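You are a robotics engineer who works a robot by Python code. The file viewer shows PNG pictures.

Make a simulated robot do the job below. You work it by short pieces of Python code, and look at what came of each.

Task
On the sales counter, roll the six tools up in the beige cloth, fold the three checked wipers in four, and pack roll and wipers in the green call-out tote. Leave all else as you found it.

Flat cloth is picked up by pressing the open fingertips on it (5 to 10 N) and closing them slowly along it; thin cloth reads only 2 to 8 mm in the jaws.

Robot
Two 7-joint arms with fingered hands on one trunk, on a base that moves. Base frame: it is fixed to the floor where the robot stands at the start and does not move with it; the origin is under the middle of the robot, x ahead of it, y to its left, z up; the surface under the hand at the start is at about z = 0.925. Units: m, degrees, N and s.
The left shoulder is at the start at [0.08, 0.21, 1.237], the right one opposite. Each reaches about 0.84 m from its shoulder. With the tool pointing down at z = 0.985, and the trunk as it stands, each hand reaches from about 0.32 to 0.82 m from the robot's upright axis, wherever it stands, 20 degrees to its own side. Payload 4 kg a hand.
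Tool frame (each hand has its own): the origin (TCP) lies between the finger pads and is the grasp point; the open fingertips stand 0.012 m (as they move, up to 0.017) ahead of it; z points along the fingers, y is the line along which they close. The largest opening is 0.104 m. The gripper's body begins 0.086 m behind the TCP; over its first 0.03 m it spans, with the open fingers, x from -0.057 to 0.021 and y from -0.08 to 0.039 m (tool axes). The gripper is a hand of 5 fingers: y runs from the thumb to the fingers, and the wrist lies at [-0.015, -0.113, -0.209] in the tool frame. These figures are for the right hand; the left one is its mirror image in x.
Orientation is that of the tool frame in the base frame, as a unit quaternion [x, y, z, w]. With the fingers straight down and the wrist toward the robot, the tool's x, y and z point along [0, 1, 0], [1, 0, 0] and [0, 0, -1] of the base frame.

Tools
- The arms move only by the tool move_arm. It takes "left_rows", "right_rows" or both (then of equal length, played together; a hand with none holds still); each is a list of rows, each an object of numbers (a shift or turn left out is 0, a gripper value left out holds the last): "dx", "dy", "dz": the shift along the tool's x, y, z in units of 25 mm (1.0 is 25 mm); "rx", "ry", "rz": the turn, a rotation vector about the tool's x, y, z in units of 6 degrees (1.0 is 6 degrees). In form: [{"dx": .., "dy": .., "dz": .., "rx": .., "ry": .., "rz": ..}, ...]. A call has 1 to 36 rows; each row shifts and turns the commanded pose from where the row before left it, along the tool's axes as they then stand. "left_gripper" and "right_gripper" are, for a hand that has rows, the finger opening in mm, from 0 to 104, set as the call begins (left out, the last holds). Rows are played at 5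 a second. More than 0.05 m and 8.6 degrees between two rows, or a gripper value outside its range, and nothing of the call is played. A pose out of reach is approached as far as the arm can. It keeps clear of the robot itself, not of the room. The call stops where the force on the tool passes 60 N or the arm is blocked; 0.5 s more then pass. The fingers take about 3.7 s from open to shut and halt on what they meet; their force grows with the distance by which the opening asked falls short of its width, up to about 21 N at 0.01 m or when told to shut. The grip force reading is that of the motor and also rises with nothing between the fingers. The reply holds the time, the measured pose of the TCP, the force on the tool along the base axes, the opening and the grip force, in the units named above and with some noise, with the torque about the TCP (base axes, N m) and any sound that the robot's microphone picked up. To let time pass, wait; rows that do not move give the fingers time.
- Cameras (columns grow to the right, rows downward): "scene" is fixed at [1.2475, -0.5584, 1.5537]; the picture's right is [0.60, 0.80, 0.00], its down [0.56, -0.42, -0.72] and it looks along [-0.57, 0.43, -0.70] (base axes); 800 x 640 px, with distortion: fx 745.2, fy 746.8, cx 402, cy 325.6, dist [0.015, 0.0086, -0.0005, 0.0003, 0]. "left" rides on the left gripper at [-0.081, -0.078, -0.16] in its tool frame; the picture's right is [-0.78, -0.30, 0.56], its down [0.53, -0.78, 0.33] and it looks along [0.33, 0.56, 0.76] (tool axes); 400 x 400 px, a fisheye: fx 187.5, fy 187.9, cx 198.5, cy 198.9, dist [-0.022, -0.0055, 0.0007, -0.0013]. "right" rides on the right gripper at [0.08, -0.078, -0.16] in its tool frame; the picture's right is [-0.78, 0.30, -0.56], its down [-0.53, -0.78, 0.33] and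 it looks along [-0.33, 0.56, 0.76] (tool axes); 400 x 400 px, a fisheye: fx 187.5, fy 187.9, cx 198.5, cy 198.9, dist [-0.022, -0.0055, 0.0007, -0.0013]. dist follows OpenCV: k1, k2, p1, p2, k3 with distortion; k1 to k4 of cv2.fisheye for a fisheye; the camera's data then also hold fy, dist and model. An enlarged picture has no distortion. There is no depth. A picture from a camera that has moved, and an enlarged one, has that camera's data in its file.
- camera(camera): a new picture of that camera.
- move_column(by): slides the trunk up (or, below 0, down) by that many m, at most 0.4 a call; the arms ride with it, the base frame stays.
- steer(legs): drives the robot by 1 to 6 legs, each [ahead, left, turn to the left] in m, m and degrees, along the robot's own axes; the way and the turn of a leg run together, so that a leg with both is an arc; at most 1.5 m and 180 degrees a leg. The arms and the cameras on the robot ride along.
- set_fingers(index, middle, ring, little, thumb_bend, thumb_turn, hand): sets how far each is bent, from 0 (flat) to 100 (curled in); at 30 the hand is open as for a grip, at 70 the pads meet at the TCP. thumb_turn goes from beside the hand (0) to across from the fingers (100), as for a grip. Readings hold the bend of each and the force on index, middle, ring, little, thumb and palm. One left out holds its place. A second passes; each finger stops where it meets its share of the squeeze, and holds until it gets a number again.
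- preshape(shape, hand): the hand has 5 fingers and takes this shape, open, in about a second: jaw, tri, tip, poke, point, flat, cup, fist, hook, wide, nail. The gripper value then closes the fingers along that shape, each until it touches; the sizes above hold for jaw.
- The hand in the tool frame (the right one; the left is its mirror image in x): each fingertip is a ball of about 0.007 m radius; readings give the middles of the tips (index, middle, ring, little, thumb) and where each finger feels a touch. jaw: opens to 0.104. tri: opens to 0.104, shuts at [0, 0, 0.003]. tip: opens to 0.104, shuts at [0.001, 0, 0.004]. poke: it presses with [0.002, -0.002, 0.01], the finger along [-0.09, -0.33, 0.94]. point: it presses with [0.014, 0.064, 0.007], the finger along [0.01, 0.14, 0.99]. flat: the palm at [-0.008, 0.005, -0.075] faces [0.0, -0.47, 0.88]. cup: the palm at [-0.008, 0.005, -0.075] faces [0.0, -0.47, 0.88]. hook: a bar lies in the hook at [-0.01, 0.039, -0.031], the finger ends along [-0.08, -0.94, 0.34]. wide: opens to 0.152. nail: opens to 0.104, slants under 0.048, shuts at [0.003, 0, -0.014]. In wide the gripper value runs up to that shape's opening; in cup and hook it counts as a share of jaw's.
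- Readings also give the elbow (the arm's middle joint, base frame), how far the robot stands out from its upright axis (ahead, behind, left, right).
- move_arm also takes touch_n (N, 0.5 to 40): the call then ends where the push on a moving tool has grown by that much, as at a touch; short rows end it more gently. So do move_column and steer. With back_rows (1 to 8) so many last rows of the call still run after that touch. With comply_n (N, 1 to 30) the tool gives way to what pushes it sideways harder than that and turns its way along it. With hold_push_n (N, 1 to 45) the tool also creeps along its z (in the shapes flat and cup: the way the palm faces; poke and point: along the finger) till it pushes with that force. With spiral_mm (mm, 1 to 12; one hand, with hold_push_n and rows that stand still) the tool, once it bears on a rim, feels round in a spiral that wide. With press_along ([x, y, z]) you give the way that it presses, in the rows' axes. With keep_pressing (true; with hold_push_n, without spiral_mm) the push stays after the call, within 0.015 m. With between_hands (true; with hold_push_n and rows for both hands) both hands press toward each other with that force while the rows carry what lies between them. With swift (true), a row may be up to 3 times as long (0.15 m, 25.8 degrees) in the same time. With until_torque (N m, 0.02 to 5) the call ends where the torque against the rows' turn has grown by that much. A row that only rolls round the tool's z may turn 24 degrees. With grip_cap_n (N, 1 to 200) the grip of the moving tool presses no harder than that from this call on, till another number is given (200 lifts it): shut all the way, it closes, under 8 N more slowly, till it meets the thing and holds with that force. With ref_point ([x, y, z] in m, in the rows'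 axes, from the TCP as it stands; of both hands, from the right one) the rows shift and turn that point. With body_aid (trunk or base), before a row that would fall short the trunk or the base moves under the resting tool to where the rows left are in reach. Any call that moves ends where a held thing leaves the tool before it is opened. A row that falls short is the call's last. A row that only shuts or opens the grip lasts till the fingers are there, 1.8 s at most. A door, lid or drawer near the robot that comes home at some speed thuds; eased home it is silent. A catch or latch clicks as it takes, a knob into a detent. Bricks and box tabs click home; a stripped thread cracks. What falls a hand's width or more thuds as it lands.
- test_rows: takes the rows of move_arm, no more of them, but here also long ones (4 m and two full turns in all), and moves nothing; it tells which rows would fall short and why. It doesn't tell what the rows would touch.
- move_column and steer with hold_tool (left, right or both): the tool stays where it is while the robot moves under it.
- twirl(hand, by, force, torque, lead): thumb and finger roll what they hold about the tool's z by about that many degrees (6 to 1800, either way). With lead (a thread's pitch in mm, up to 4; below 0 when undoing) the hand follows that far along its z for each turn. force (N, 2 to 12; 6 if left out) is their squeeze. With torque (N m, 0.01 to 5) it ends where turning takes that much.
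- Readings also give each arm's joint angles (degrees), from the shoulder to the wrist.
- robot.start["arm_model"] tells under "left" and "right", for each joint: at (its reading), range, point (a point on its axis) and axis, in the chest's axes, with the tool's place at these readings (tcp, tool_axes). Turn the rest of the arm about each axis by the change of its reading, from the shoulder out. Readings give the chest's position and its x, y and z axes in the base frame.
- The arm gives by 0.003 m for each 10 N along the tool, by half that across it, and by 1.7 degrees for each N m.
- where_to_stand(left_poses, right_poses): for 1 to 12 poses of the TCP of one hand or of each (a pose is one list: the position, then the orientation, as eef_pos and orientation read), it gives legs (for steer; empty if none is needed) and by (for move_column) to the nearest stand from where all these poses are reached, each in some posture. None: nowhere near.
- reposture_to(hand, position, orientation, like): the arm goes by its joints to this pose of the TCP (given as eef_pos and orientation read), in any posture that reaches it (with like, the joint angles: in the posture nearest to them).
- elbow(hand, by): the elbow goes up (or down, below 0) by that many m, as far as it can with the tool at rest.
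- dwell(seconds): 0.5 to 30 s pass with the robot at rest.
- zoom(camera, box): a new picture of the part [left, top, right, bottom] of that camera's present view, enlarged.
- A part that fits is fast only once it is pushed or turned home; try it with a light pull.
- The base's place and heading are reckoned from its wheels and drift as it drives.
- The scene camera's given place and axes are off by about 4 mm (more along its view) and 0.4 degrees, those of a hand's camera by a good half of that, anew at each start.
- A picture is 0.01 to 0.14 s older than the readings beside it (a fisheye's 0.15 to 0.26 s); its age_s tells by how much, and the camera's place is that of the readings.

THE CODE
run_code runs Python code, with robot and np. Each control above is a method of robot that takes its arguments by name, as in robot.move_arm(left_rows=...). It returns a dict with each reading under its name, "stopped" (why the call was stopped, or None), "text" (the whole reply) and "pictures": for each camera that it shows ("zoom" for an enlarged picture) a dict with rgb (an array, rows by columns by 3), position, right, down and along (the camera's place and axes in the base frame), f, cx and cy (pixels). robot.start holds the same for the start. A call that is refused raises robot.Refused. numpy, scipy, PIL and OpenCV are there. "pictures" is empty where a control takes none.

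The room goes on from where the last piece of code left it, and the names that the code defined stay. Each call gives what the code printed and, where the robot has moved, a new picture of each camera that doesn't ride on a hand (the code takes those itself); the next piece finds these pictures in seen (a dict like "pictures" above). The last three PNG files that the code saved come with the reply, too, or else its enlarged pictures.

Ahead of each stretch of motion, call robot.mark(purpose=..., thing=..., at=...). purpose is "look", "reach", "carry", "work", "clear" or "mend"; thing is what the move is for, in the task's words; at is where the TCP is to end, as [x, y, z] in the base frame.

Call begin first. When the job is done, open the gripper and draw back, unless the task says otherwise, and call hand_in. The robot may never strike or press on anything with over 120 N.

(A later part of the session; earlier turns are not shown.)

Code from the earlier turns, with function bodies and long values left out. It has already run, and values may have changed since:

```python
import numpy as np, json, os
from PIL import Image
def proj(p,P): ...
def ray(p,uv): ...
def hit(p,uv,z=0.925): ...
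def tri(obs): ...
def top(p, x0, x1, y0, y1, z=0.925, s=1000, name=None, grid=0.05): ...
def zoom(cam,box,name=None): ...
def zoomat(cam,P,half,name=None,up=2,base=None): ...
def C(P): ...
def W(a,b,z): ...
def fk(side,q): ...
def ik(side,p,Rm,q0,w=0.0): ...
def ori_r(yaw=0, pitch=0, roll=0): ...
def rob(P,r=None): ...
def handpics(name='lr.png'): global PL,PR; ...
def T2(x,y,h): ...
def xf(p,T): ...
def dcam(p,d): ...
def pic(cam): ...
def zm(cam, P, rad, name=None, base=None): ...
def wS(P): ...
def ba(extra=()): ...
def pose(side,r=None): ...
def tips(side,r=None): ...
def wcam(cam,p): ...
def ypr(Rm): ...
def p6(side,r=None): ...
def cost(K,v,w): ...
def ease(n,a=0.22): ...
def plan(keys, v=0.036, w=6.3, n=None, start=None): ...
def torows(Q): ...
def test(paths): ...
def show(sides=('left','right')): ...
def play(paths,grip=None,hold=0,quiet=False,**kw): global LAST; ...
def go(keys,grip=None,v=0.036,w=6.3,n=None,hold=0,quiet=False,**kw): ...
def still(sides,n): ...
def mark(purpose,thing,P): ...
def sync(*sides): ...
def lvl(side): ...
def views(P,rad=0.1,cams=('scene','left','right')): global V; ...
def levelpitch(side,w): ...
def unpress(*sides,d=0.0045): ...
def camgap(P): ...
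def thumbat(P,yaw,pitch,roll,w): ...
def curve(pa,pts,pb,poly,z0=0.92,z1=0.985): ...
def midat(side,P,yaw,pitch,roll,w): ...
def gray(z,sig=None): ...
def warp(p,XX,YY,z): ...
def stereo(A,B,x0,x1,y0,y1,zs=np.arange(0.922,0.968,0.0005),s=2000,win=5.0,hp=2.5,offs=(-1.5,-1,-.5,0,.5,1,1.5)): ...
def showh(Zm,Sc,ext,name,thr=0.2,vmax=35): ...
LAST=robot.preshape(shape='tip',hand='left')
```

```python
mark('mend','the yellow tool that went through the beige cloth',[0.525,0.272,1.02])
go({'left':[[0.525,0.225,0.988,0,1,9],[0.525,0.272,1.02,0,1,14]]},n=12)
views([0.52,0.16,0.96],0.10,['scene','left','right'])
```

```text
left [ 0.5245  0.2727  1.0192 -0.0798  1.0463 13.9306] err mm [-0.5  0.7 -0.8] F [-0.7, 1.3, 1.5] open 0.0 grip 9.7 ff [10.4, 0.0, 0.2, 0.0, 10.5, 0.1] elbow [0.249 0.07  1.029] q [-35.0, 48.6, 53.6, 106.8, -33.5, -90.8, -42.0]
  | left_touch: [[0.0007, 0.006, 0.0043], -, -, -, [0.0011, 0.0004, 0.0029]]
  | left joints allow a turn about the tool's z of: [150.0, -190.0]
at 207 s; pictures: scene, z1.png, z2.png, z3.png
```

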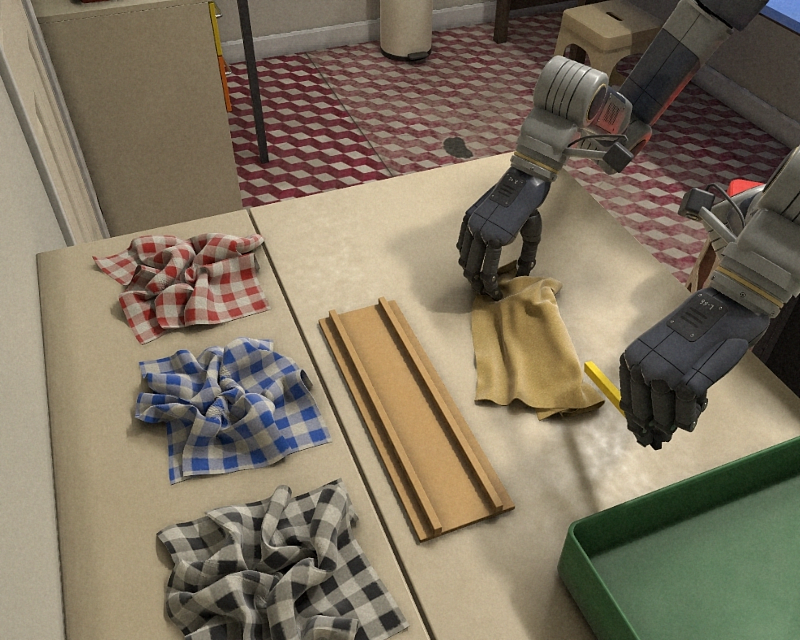

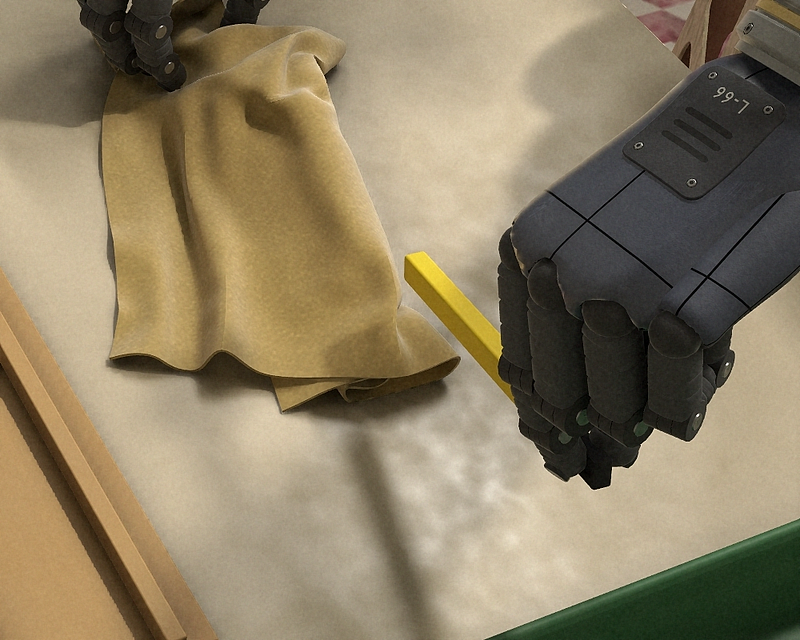

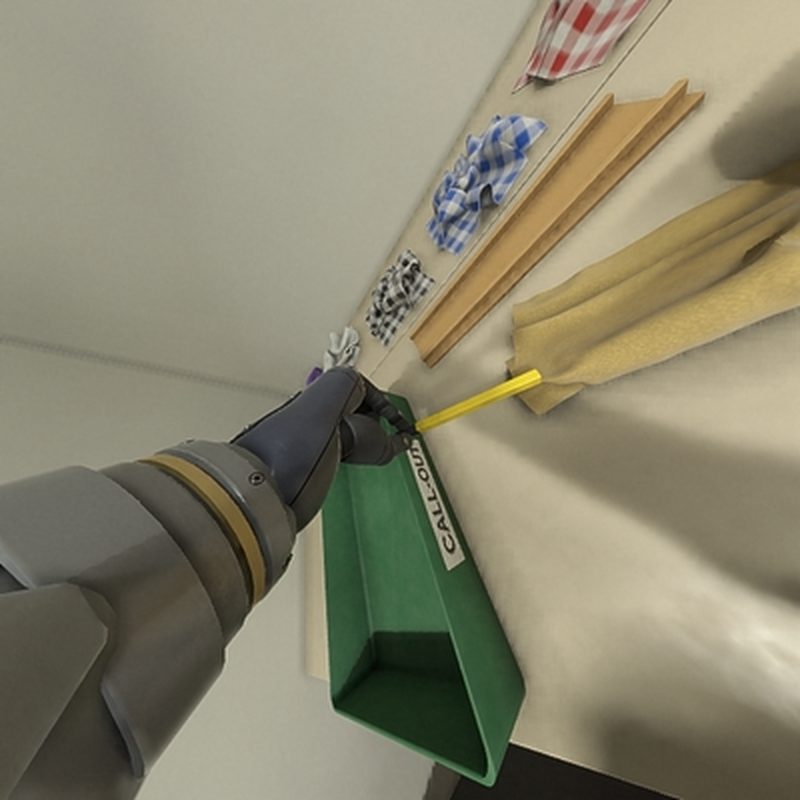

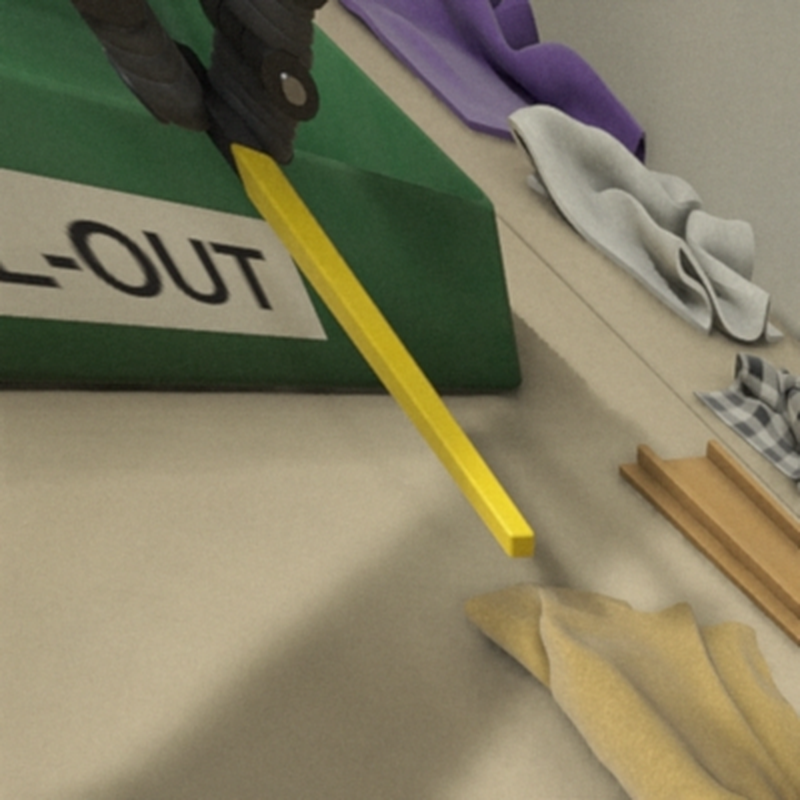

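```python
a,e=tri([(V['scene'],(405,256)),(V['right'],(533,538))]); print(a,e)
b,e=tri([(V['scene'],(423,251)),(V['right'],(511,538))]); print(b,e)
c,e=tri([(V['scene'],(405,275)),(V['right'],(533,556))]); print(c,e)
p_,R_=pose('left',LAST)
print('end top in tool',R_.T@((a+b)/2-p_),'end bottom',R_.T@(c-p_))
g=zm('scene',[0.525,0.27,1.015],0.03,'z1.png'); g2=zm('right',[0.525,0.27,1.015],0.035,'z2.png')
print(top(pic('scene'),0.6,0.78,-0.1,0.3,z=0.941,s=2500,name='z3.png',grid=0.02).shape)
```

```text
[0.5153 0.1482 0.9828] [4.302181295619501e-05, 4.302181295611252e-05]
[0.508  0.1489 0.9836] [0.00015588736812754853, 0.00015588736812750462]
[0.5153 0.1505 0.9743] [0.00023713263520480676, 0.00023713263520492087]
end top in tool [-0.1292 -0.0133  0.0048] end bottom [-0.1294 -0.0098  0.014 ]
(450, 1000, 3)
at 207 s; pictures: z1.png, z2.png, z3.png
```

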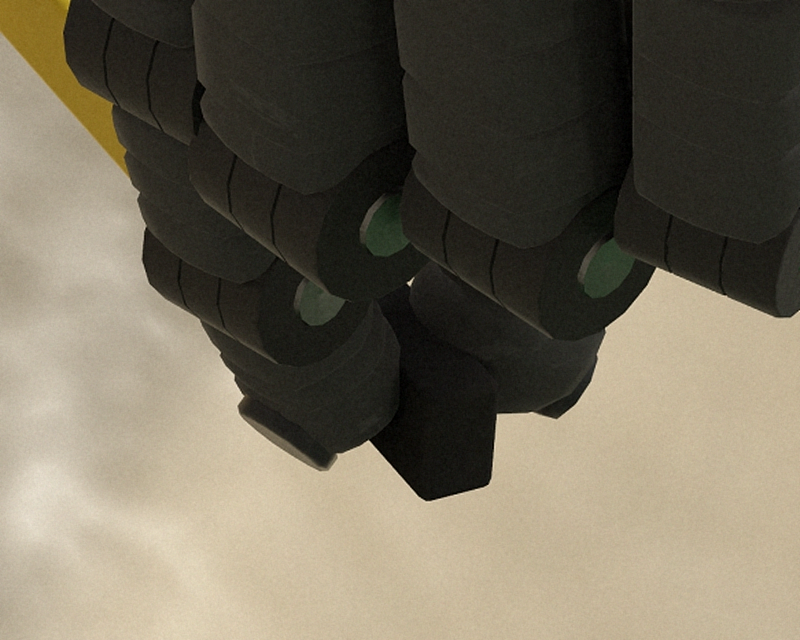

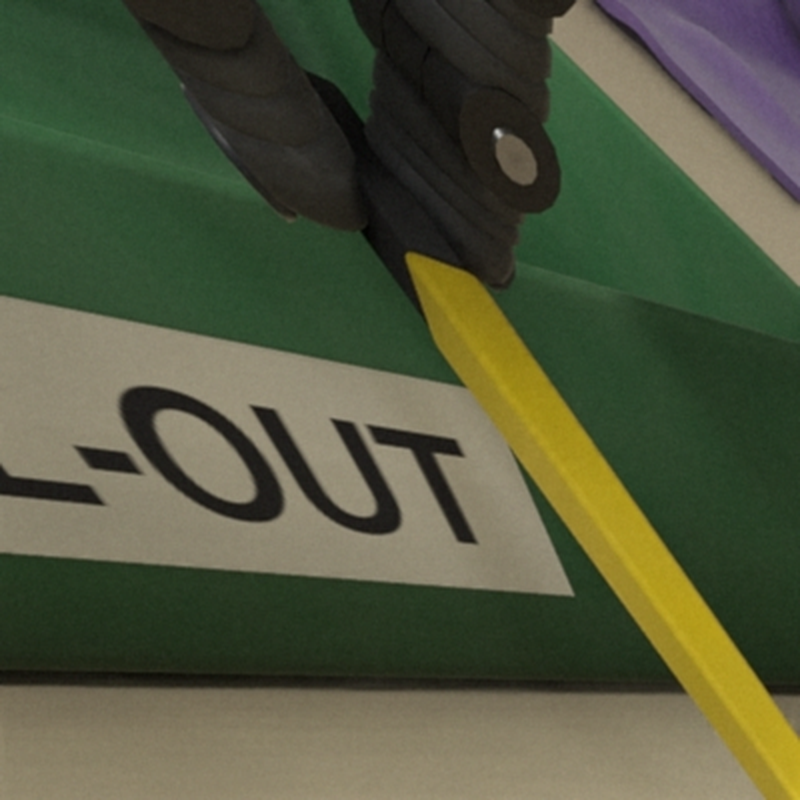

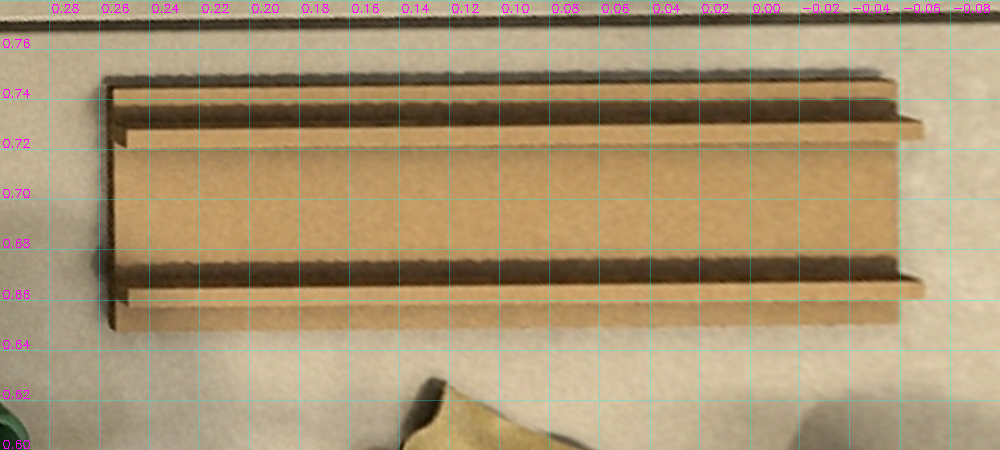

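```python
unpress('right',d=0.002)
P=plan({'left':[[0.58,0.245,1.015,25,1,6],[0.638,0.217,0.98,52,0,0],[0.643,0.215,0.9555,55,0,-0.5]],'right':[[0.505,-0.045,0.965,14,-2,7],[0.50,-0.10,1.01,10,0,3]]})
print(camgap(P),len(P['left'])); test(P)
```

```text
[0.163 0.161 0.159 0.161 0.167 0.178 0.193 0.211 0.233 0.256 0.277 0.292 0.299] 13
every row is in reach
left fingertips at the last pose, as now bent (base frame): [[1.0, -0.217, 0.95], [1.0, -0.201, 1.014], [1.011, -0.188, 1.019], [1.02, -0.18, 1.024], [0.992, -0.202, 0.952]]
right fingertips at the last pose, as now bent (base frame): [[0.731, -0.011, 1.007], [0.714, -0.008, 1.006], [0.697, -0.003, 1.008], [0.681, -0.004, 1.019], [0.729, 0.035, 1.007]]
at 207 s; pictures: scene
```

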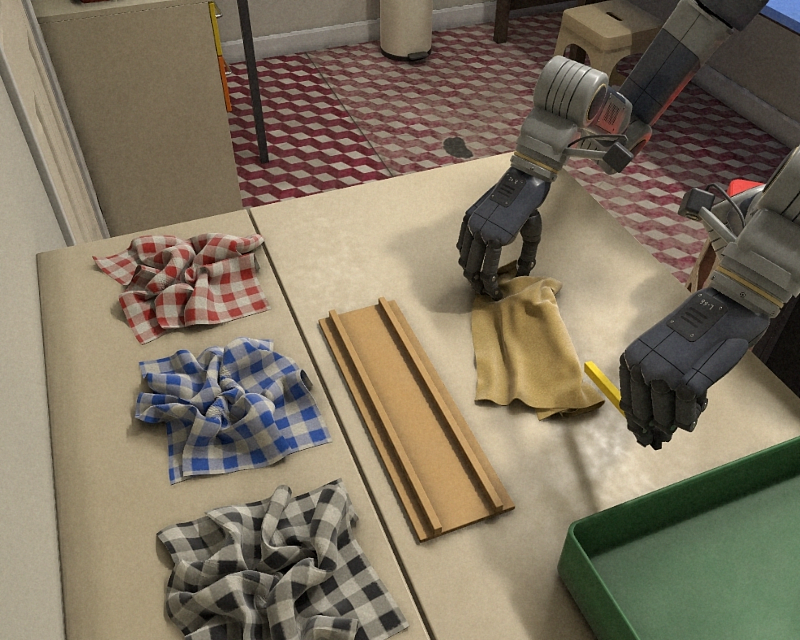

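```python
mark('mend','the yellow tool (park it on the rack)',[0.643,0.215,0.9555])
play(P,grip={'right':46})
views([0.69,0.18,0.945],0.07,['scene','left'])
g=zm('right',[0.52,-0.04,0.94],0.07,'z3.png')
```

```text
left [ 0.643   0.215   0.9546 54.9777 -0.0877 -0.5777] err mm [-0.   0.  -0.9] F [-0.2, 0.7, 1.5] open 0.0 grip 10.1 ff [10.6, 0.0, 0.0, 0.1, 10.6, 0.1] elbow [0.283 0.057 1.075] q [-33.1, 59.8, 51.1, 62.9, -68.3, -76.4, 42.4]
right [ 0.4995 -0.1004  1.0099  9.9521 -0.373   3.1942] err mm [-0.5 -0.4 -0.1] F [0.4, 0.8, 0.4] open 0.046 grip 0.2 ff [0.1, 0.1, 0.0, 0.0, 0.1, 0.0] elbow [ 0.242 -0.274  0.992] q [16.5, 38.3, -36.2, 108.5, 17.9, -101.4, 21.6]
  | left_touch: [[-0.0002, 0.0049, 0.0037], -, -, -, [0.001, -0.0001, 0.0029]]
  | left joints allow a turn about the tool's z of: [140.0, -50.0]
  | right joints allow a turn about the tool's z of: [30.0, -200.0]
at 209 s; pictures: scene, z1.png, z2.png, z3.png
```

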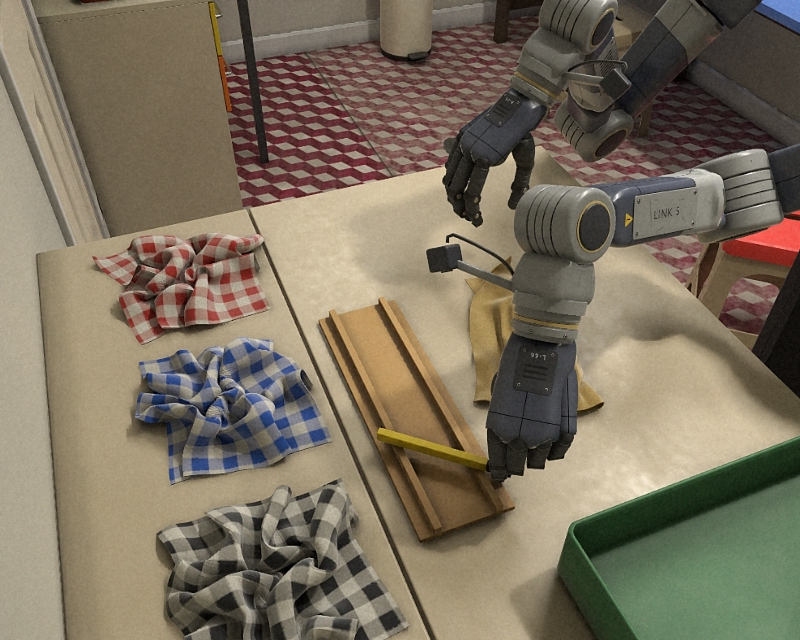

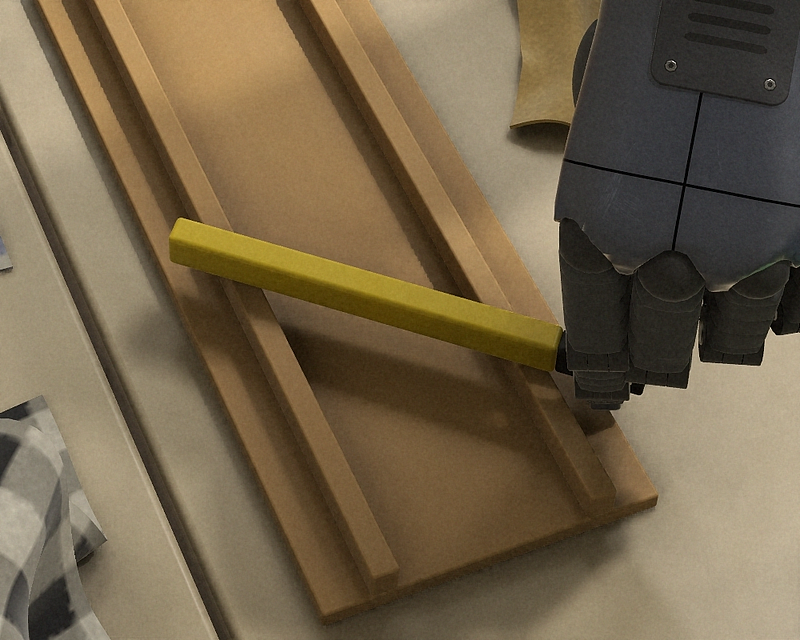

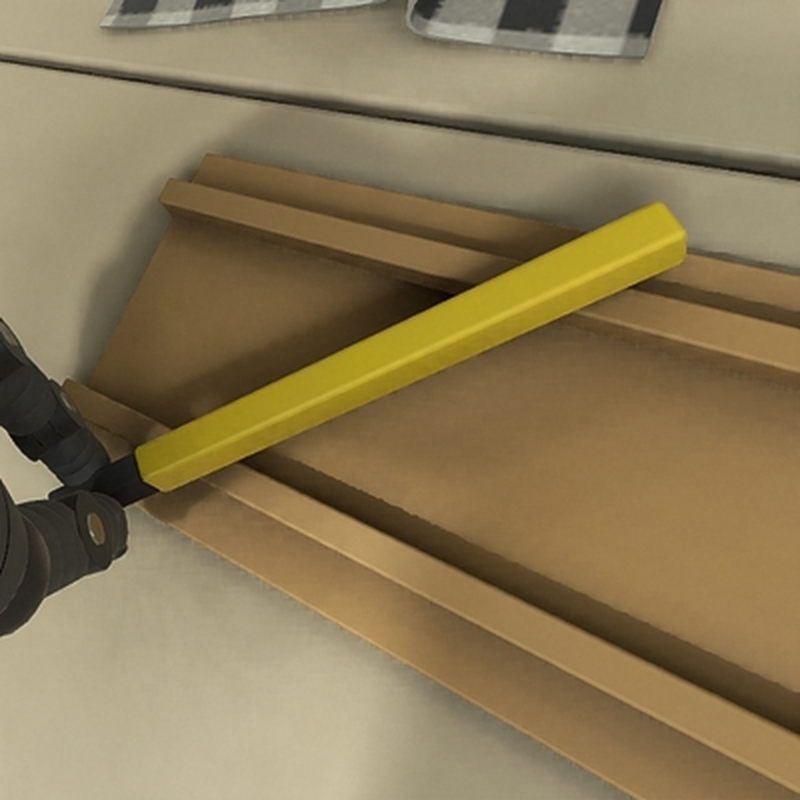

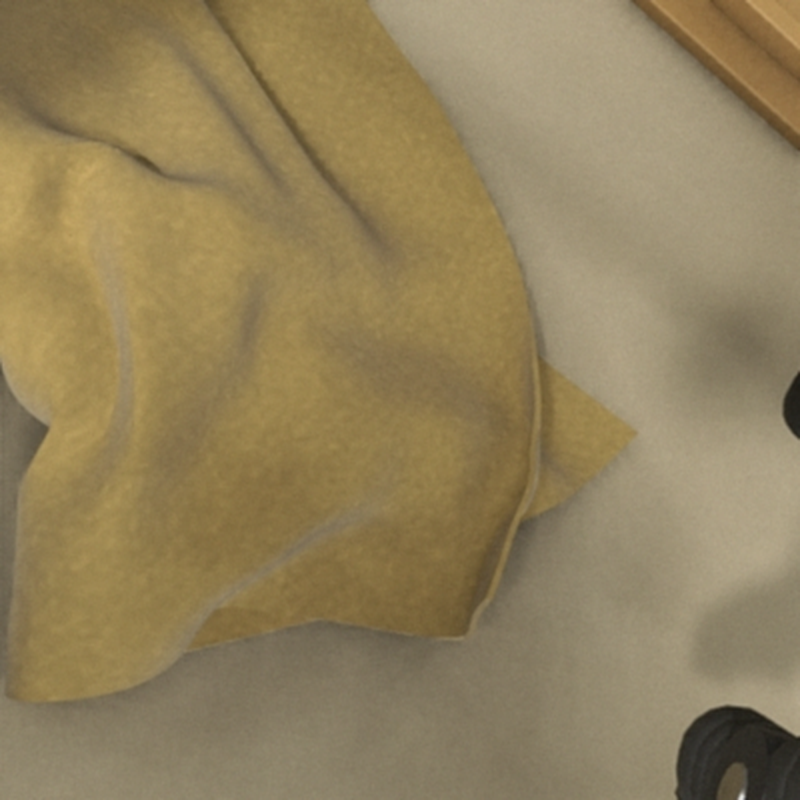

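```python
mark('clear','the yellow tool',[0.64,0.213,0.985])
play(still(['left'],2),grip={'left':20},quiet=True)
mark('reach','the beige cloth (its tail)',[0.575,0.145,1.0])
go({'left':[[0.638,0.212,0.985,50,0,0],[0.575,0.15,1.005,0,0,0]]},grip={'left':46})
views([0.53,0.045,0.935],0.14,['scene'])
A=zm('left',[0.52,0.0,0.94],0.085,'z2.png'); B=zm('right',[0.52,0.04,0.94],0.11,'z3.png')
```

```text
left [ 0.5741  0.1496  1.0047 -0.1879 -0.0983 -0.1288] err mm [-0.9 -0.4 -0.3] F [0.2, 0.0, -0.2] open 0.0447 grip 0.0 ff [0.0, 0.0, 0.1, 0.0, 0.1, 0.0] elbow [0.242 0.034 1.052] q [-43.0, 54.4, 54.9, 93.9, -33.8, -86.9, -24.0]
  | left joints allow a turn about the tool's z of: [140.0, -130.0]
at 214 s; pictures: scene, z1.png, z2.png, z3.png
```

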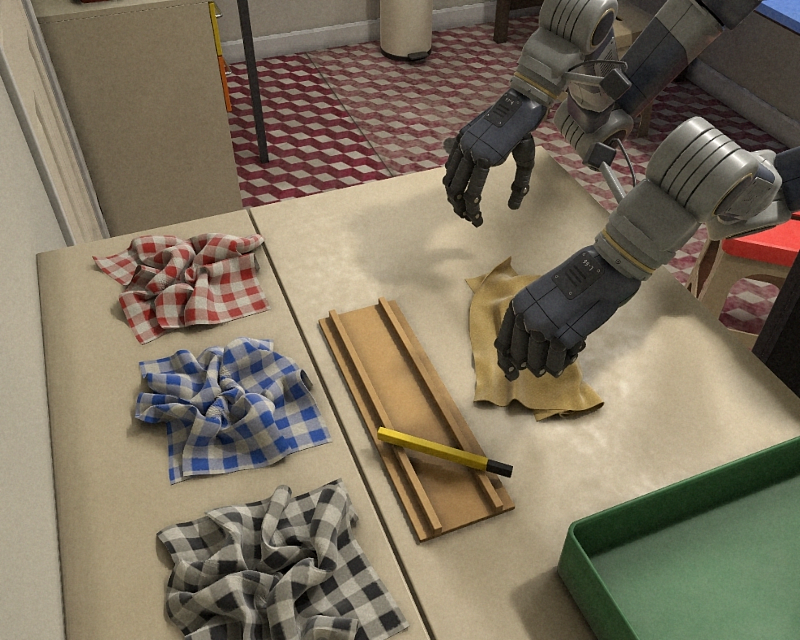

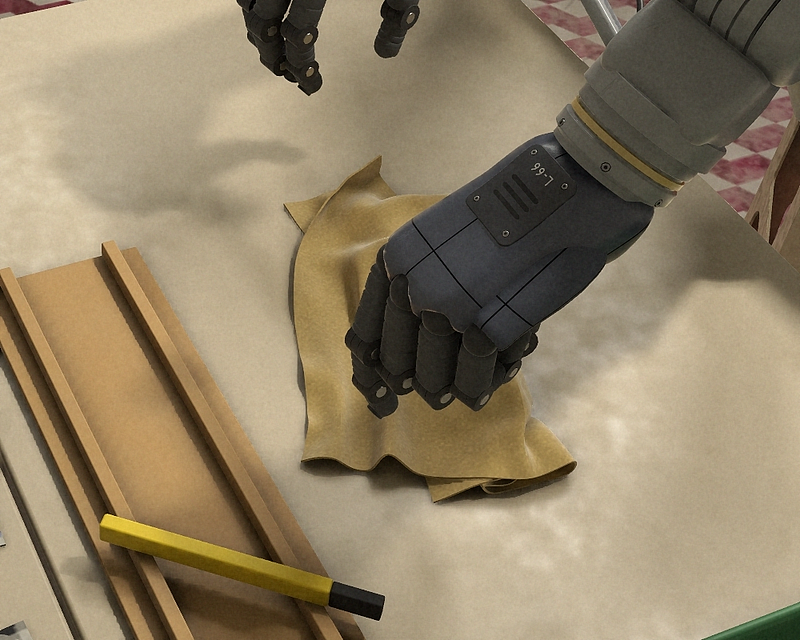

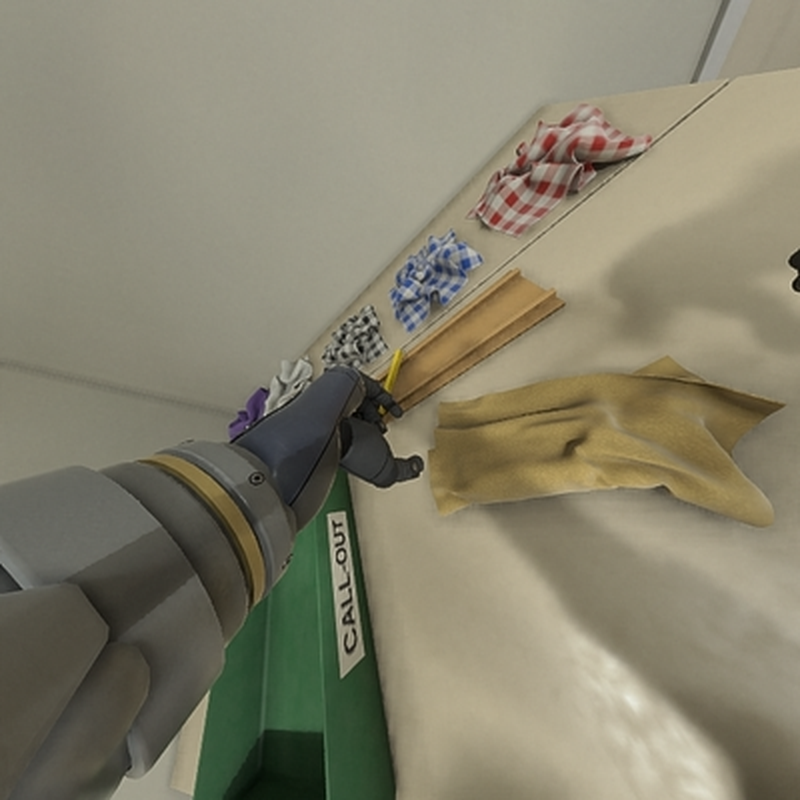

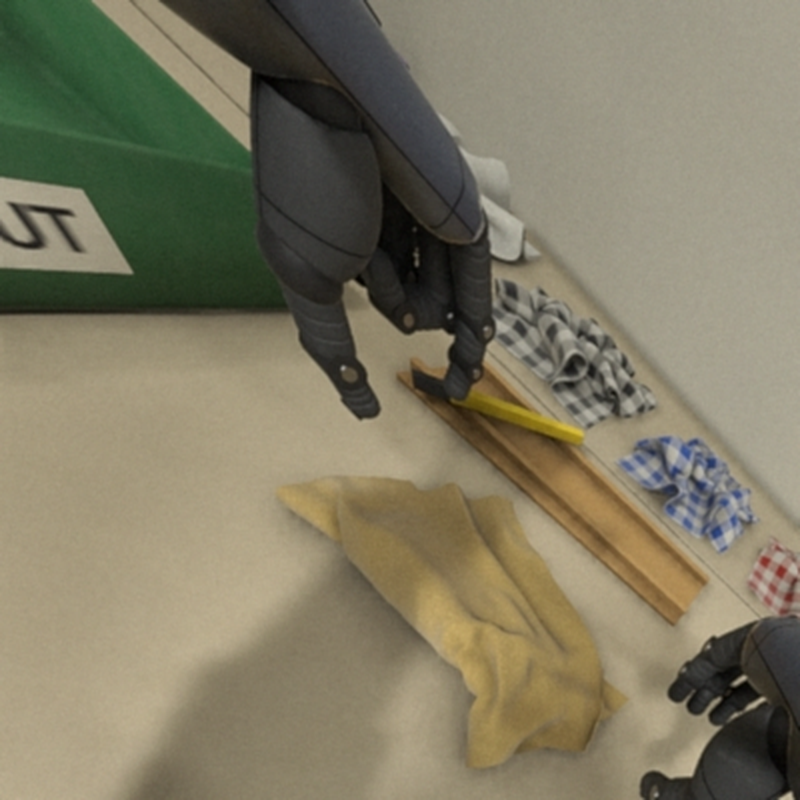

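```python
S=V['scene']
print('R corner',tri([(S,(380,156)),(A,(783,404)),(B,(585,750))]))
print('L corner',tri([(S,(302,460)),(A,(441,402)),(B,(512,502))]))
print('arch',tri([(S,(387,455)),(A,(436,430)),(B,(455,485))]))
print('inner R corner',tri([(S,(284,204)),(A,(668,355)),(B,(627,701))]))
Rs=zm('scene',[0.51,-0.06,0.94],0.05,'z1.png'); Rr=zm('right',[0.50,-0.06,0.94],0.045,'z2.png'); Rl=zm('left',[0.50,-0.055,0.94],0.045,'z3.png')
```

```text
R corner (array([ 0.4839, -0.0714,  0.9504]), [0.00153023459823451, 0.0018934272945571838, 0.0030467758390593895])
L corner (array([0.6235, 0.1138, 0.9293]), [0.0005386577895811954, 0.0011108129308557574, 0.0010106712289643979])
arch (array([0.5864, 0.1352, 0.9412]), [0.0006311182112453096, 0.001619768260996328, 0.0014695676538032433])
inner R corner (array([ 0.5446, -0.0773,  0.9271]), [0.0006701717676943369, 0.0008784889964646788, 0.0012705989593415241])
at 214 s; pictures: z1.png, z2.png, z3.png
```

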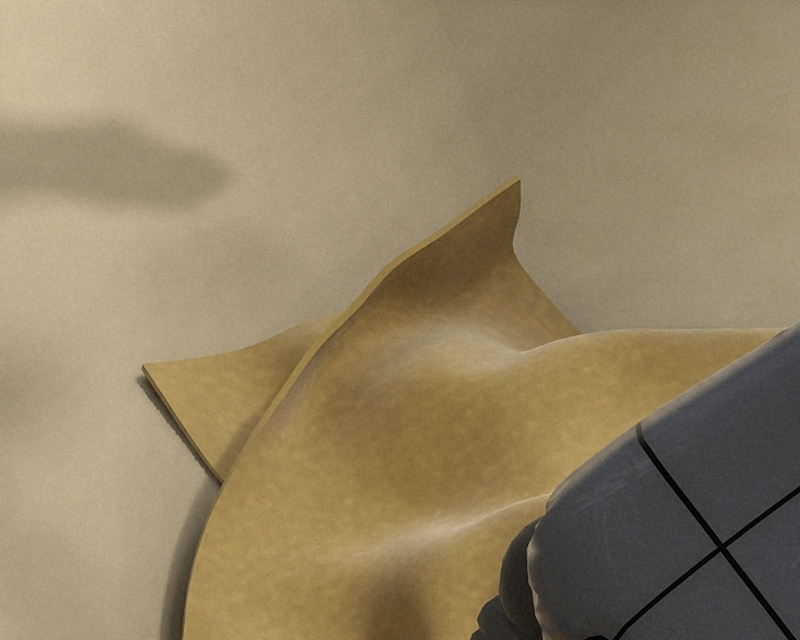

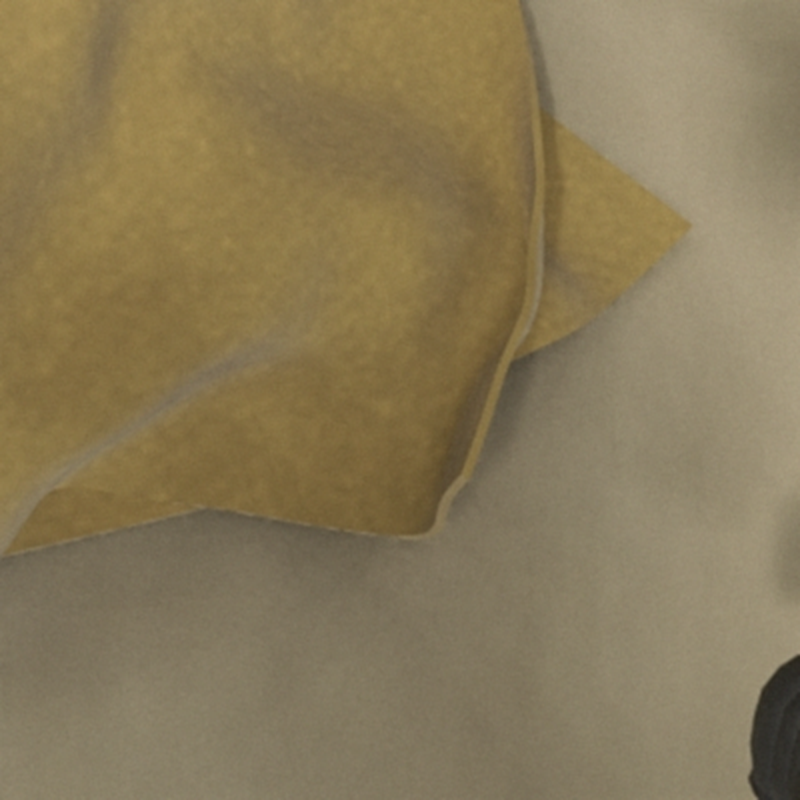

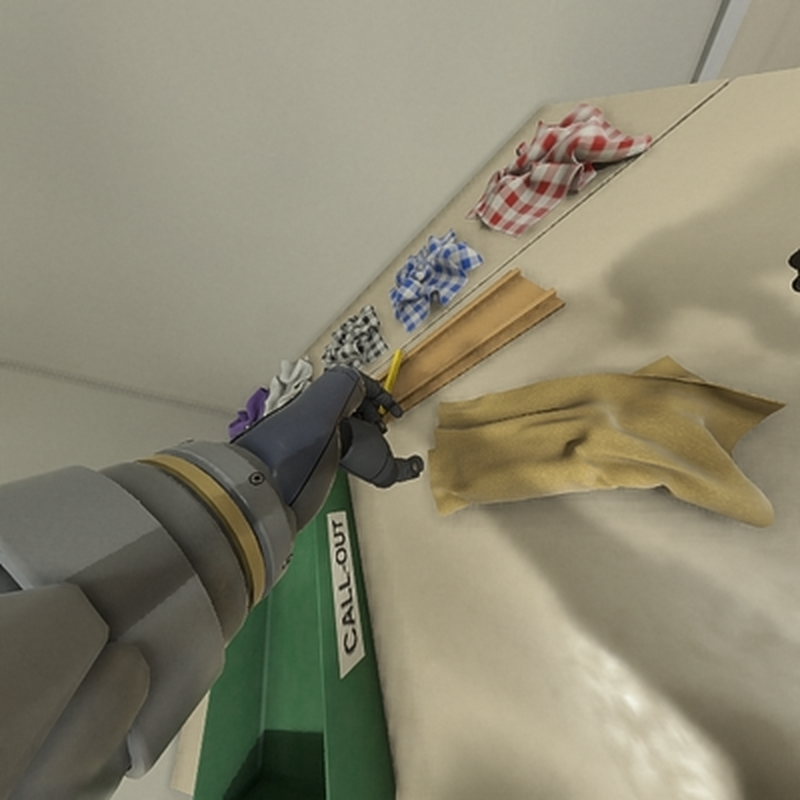

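```python
A=zm('left',[0.55,0.10,0.935],0.07); B=zm('right',[0.55,0.10,0.935],0.075)
Zm,Sc,ext=stereo(A,B,0.47,0.64,0.02,0.19,zs=np.arange(0.922,0.96,0.0005))
showh(Zm,Sc,ext,'z1.png',vmax=30)
Image.fromarray(top(A,0.46,0.65,0.0,0.2,z=0.933,s=4000,grid=0.02)).save('z2.png')
print(curve(Rs,[(520,180),(460,218),(400,258),(350,310),(300,370),(250,440)],Rr,[(435,535),(447,497),(470,465),(508,357),(533,300),(540,200),(535,100),(520,0)]))
```

```text
offset -0.5 score 0.3392247
[[ 0.4858 -0.069   0.9545  1.9383]
 [ 0.4973 -0.0665  0.952   1.5901]
 [ 0.509  -0.0636  0.9495  0.6978]
 [ 0.5186 -0.0607  0.944   1.0499]
 [ 0.5287 -0.0566  0.938   0.7807]
 [ 0.5396 -0.0509  0.9315  0.227 ]]
at 214 s; pictures: z1.png, z2.png
```

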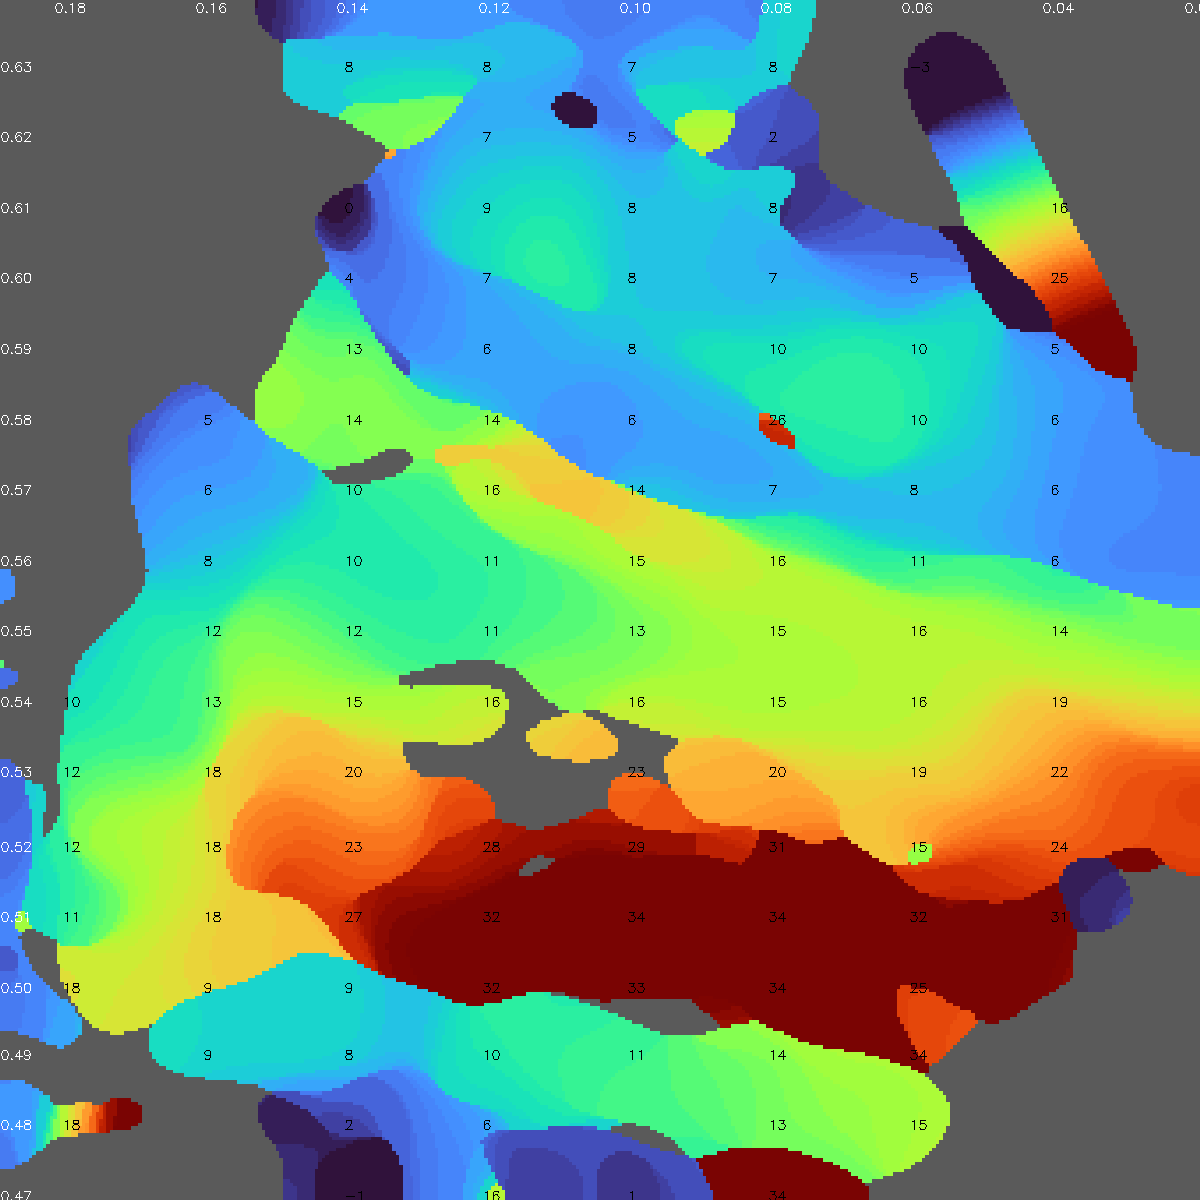

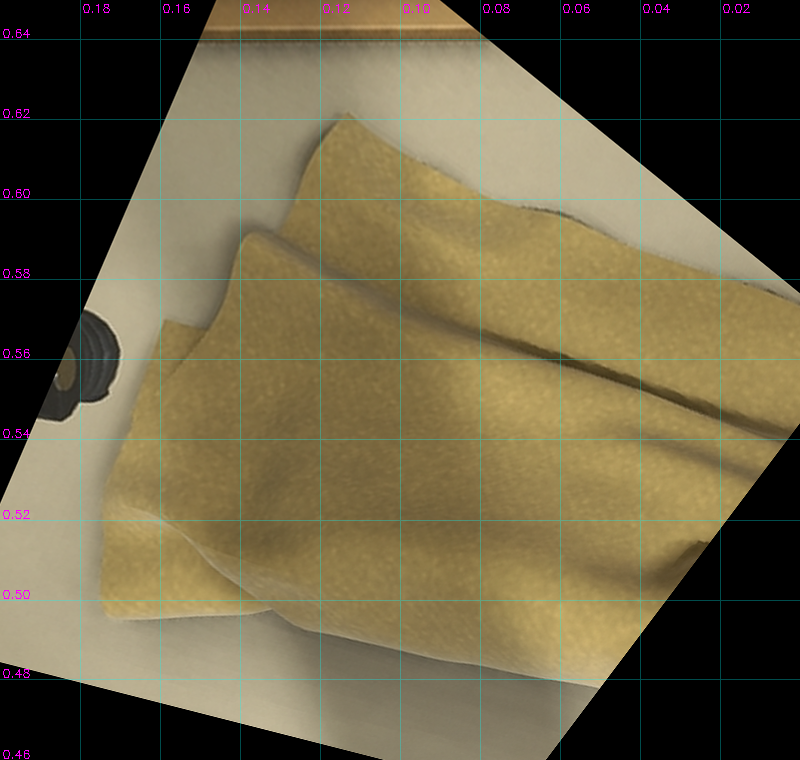

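```python
P=plan({'left':[[0.579,0.126,0.975,-26,1,-1],[0.579,0.124,0.9415,-28,1,-2]],'right':[[0.495,-0.072,0.99,85,0,0],[0.494,-0.067,0.972,100,1,0],[0.494,-0.067,0.946,102,1,0]]})
print(len(P['left']),camgap(P))
K={'left':[P['left'][-1],[0.545,0.145,0.99,-20,0,-2],[0.48,0.16,1.02,-10,0,0],[0.415,0.162,0.995,-5,0,0],[0.385,0.162,0.945,-5,0,0]],
   'right':[P['right'][-1],[0.49,-0.072,1.01,110,0,0],[0.45,-0.07,1.055,120,0,0],[0.375,-0.07,1.02,135,0,0],[0.335,-0.07,0.945,140,0,0]]}
Q={s:np.vstack([P[s],np.array(K[s][1:],float)]) for s in P}
test(Q)
```

```text
20 [0.142 0.143 0.147 0.152 0.16  0.169 0.177 0.186 0.195 0.204 0.212 0.22  0.228 0.235 0.242 0.248 0.255 0.259 0.26  0.261]
every row is in reach
left fingertips at the last pose, as now bent (base frame): [[1.0, 0.027, 0.941], [1.02, 0.056, 0.992], [1.036, 0.053, 1.0], [1.048, 0.05, 1.007], [1.021, 0.085, 0.942]]
right fingertips at the last pose, as now bent (base frame): [[0.821, 0.186, 0.942], [0.83, 0.172, 0.942], [0.84, 0.158, 0.946], [0.851, 0.147, 0.958], [0.775, 0.147, 0.942]]
at 214 s; pictures: scene
```

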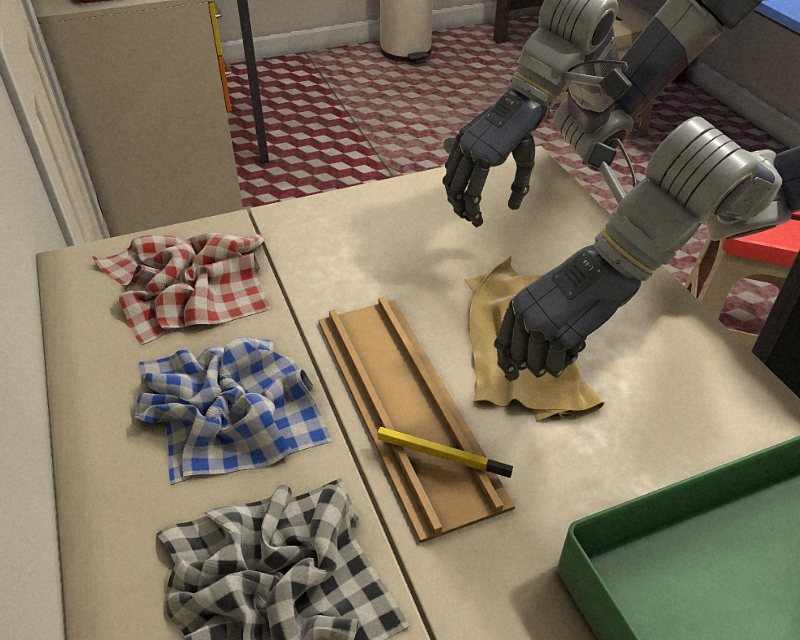

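```python
mark('reach','the beige cloth (its tail, to open it again)',[0.579,0.124,0.9415])
play(P,grip={'left':28,'right':22})
print(tips('left')[[0,4]]);print(tips('right'))
a=zm('left',[0.579,0.124,0.937],0.04,'z1.png'); b=zm('right',[0.497,-0.067,0.943],0.04,'z2.png'); c=zm('scene',[0.50,-0.067,0.943],0.05,'z3.png')
```

```text
left [  0.5785   0.1239   0.9415 -27.8468   0.9461  -2.0918] err mm [-0.5 -0.1  0. ] F [-0.2, 0.2, 1.4] open 0.0293 grip 0.1 ff [0.1, 0.1, 0.0, 0.0, 0.0, 0.1] elbow [0.243 0.059 1.032] q [-37.9, 49.1, 59.0, 86.1, -12.0, -87.9, -49.5]
right [  0.4937  -0.0673   0.9456 101.6957   0.9668   0.1908] err mm [-0.3 -0.3 -0.4] F [0.9, -1.6, -1.0] open 0.0229 grip 0.0 ff [0.1, 0.2, 0.0, 0.0, 0.1, 0.0] elbow [ 0.28  -0.288  1.026] q [17.3, 48.6, -37.8, 73.0, 67.8, -101.3, -68.7]
  | left joints allow a turn about the tool's z of: [110.0, -160.0]
  | right joints allow a turn about the tool's z of: [140.0, -110.0]
[[0.5969 0.1139 0.938 ]
 [0.5589 0.1339 0.9377]]
[[ 0.4845 -0.0509  0.9421]
 [ 0.5016 -0.0473  0.9419]
 [ 0.5168 -0.0428  0.9459]
 [ 0.5308 -0.0382  0.9575]
 [ 0.4971 -0.0859  0.942 ]]
at 218 s; pictures: scene, z1.png, z2.png, z3.png
```

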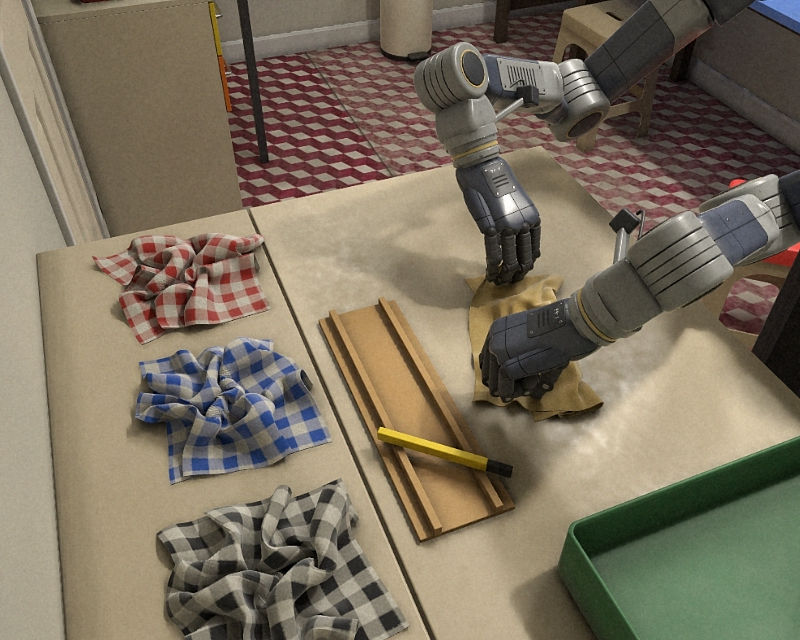

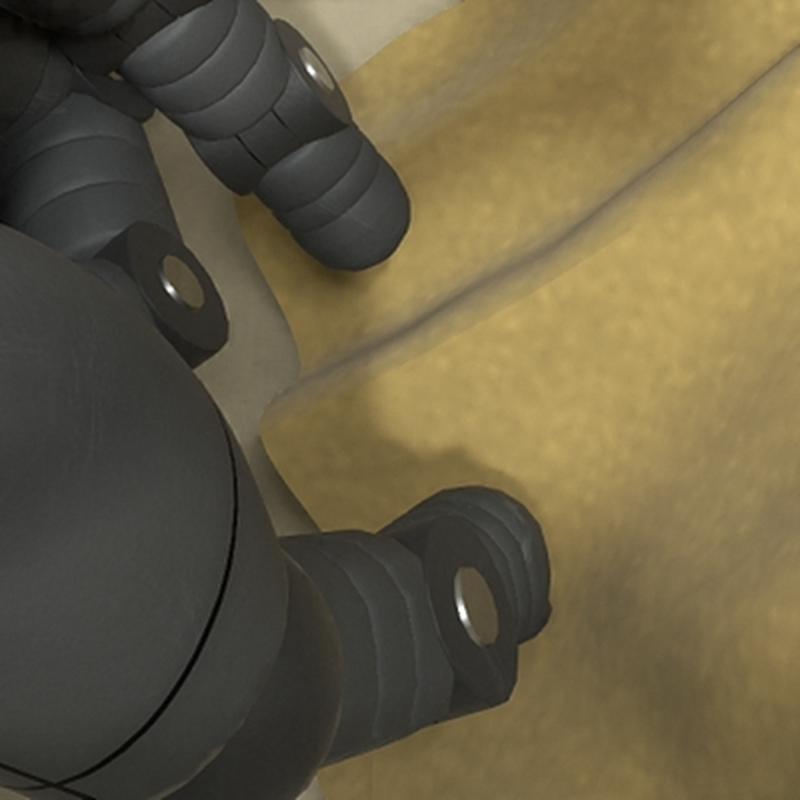

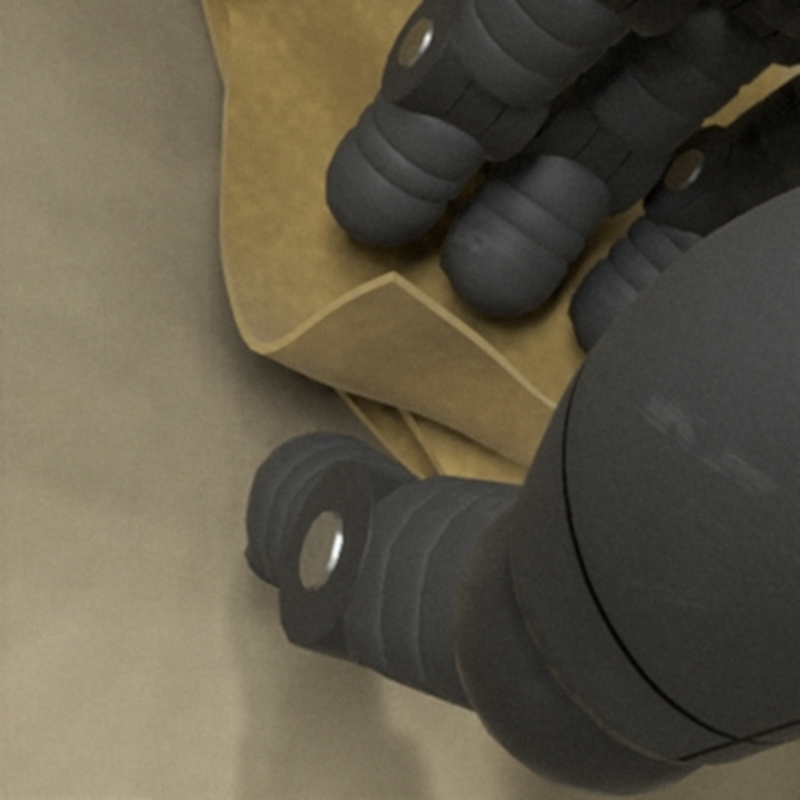

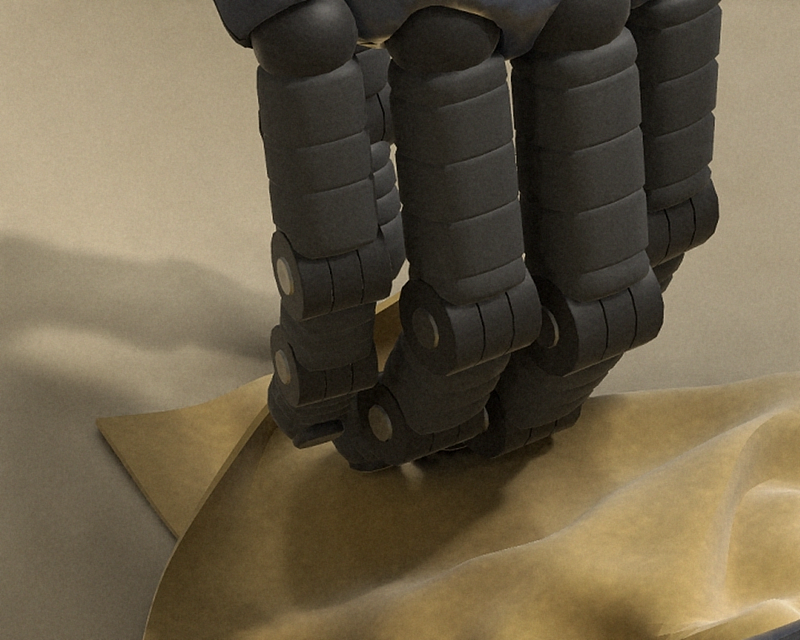

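```python
mark('mend','the beige cloth (open the packet)',[0.579,0.124,0.939])
P=plan({'left':[[0.579,0.124,0.939,-28,1,-2]],'right':[[0.494,-0.067,0.9455,102,1,0]]},n=2)
play(P,grip={'left':0,'right':0},hold=5,grip_cap_n=10)
a=zm('left',[0.579,0.124,0.937],0.04,'z1.png'); b=zm('right',[0.497,-0.067,0.943],0.04,'z2.png')
```

```text
left [  0.5786   0.1232   0.9397 -27.9536   1.0123  -1.9415] err mm [-0.4 -0.8  0.7] F [-1.2, -0.1, 4.3] open 0.0 grip 8.9 ff [0.0, 0.0, 0.1, 0.0, 0.0, 0.0] elbow [0.242 0.059 1.032] q [-38.0, 48.9, 59.0, 85.9, -11.8, -87.6, -49.5]
right [  0.4937  -0.0674   0.9457 101.7734   1.0463   0.2737] err mm [-0.3 -0.4  0.2] F [-1.4, -0.6, -0.8] open 0.0 grip 10.2 ff [0.0, 0.0, 0.0, 0.1, 0.1, 0.0] elbow [ 0.281 -0.288  1.027] q [17.3, 48.7, -37.7, 72.8, 67.9, -101.3, -68.8]
  | left joints allow a turn about the tool's z of: [110.0, -160.0]
  | right joints allow a turn about the tool's z of: [140.0, -110.0]
at 220 s; pictures: scene, z1.png, z2.png
```

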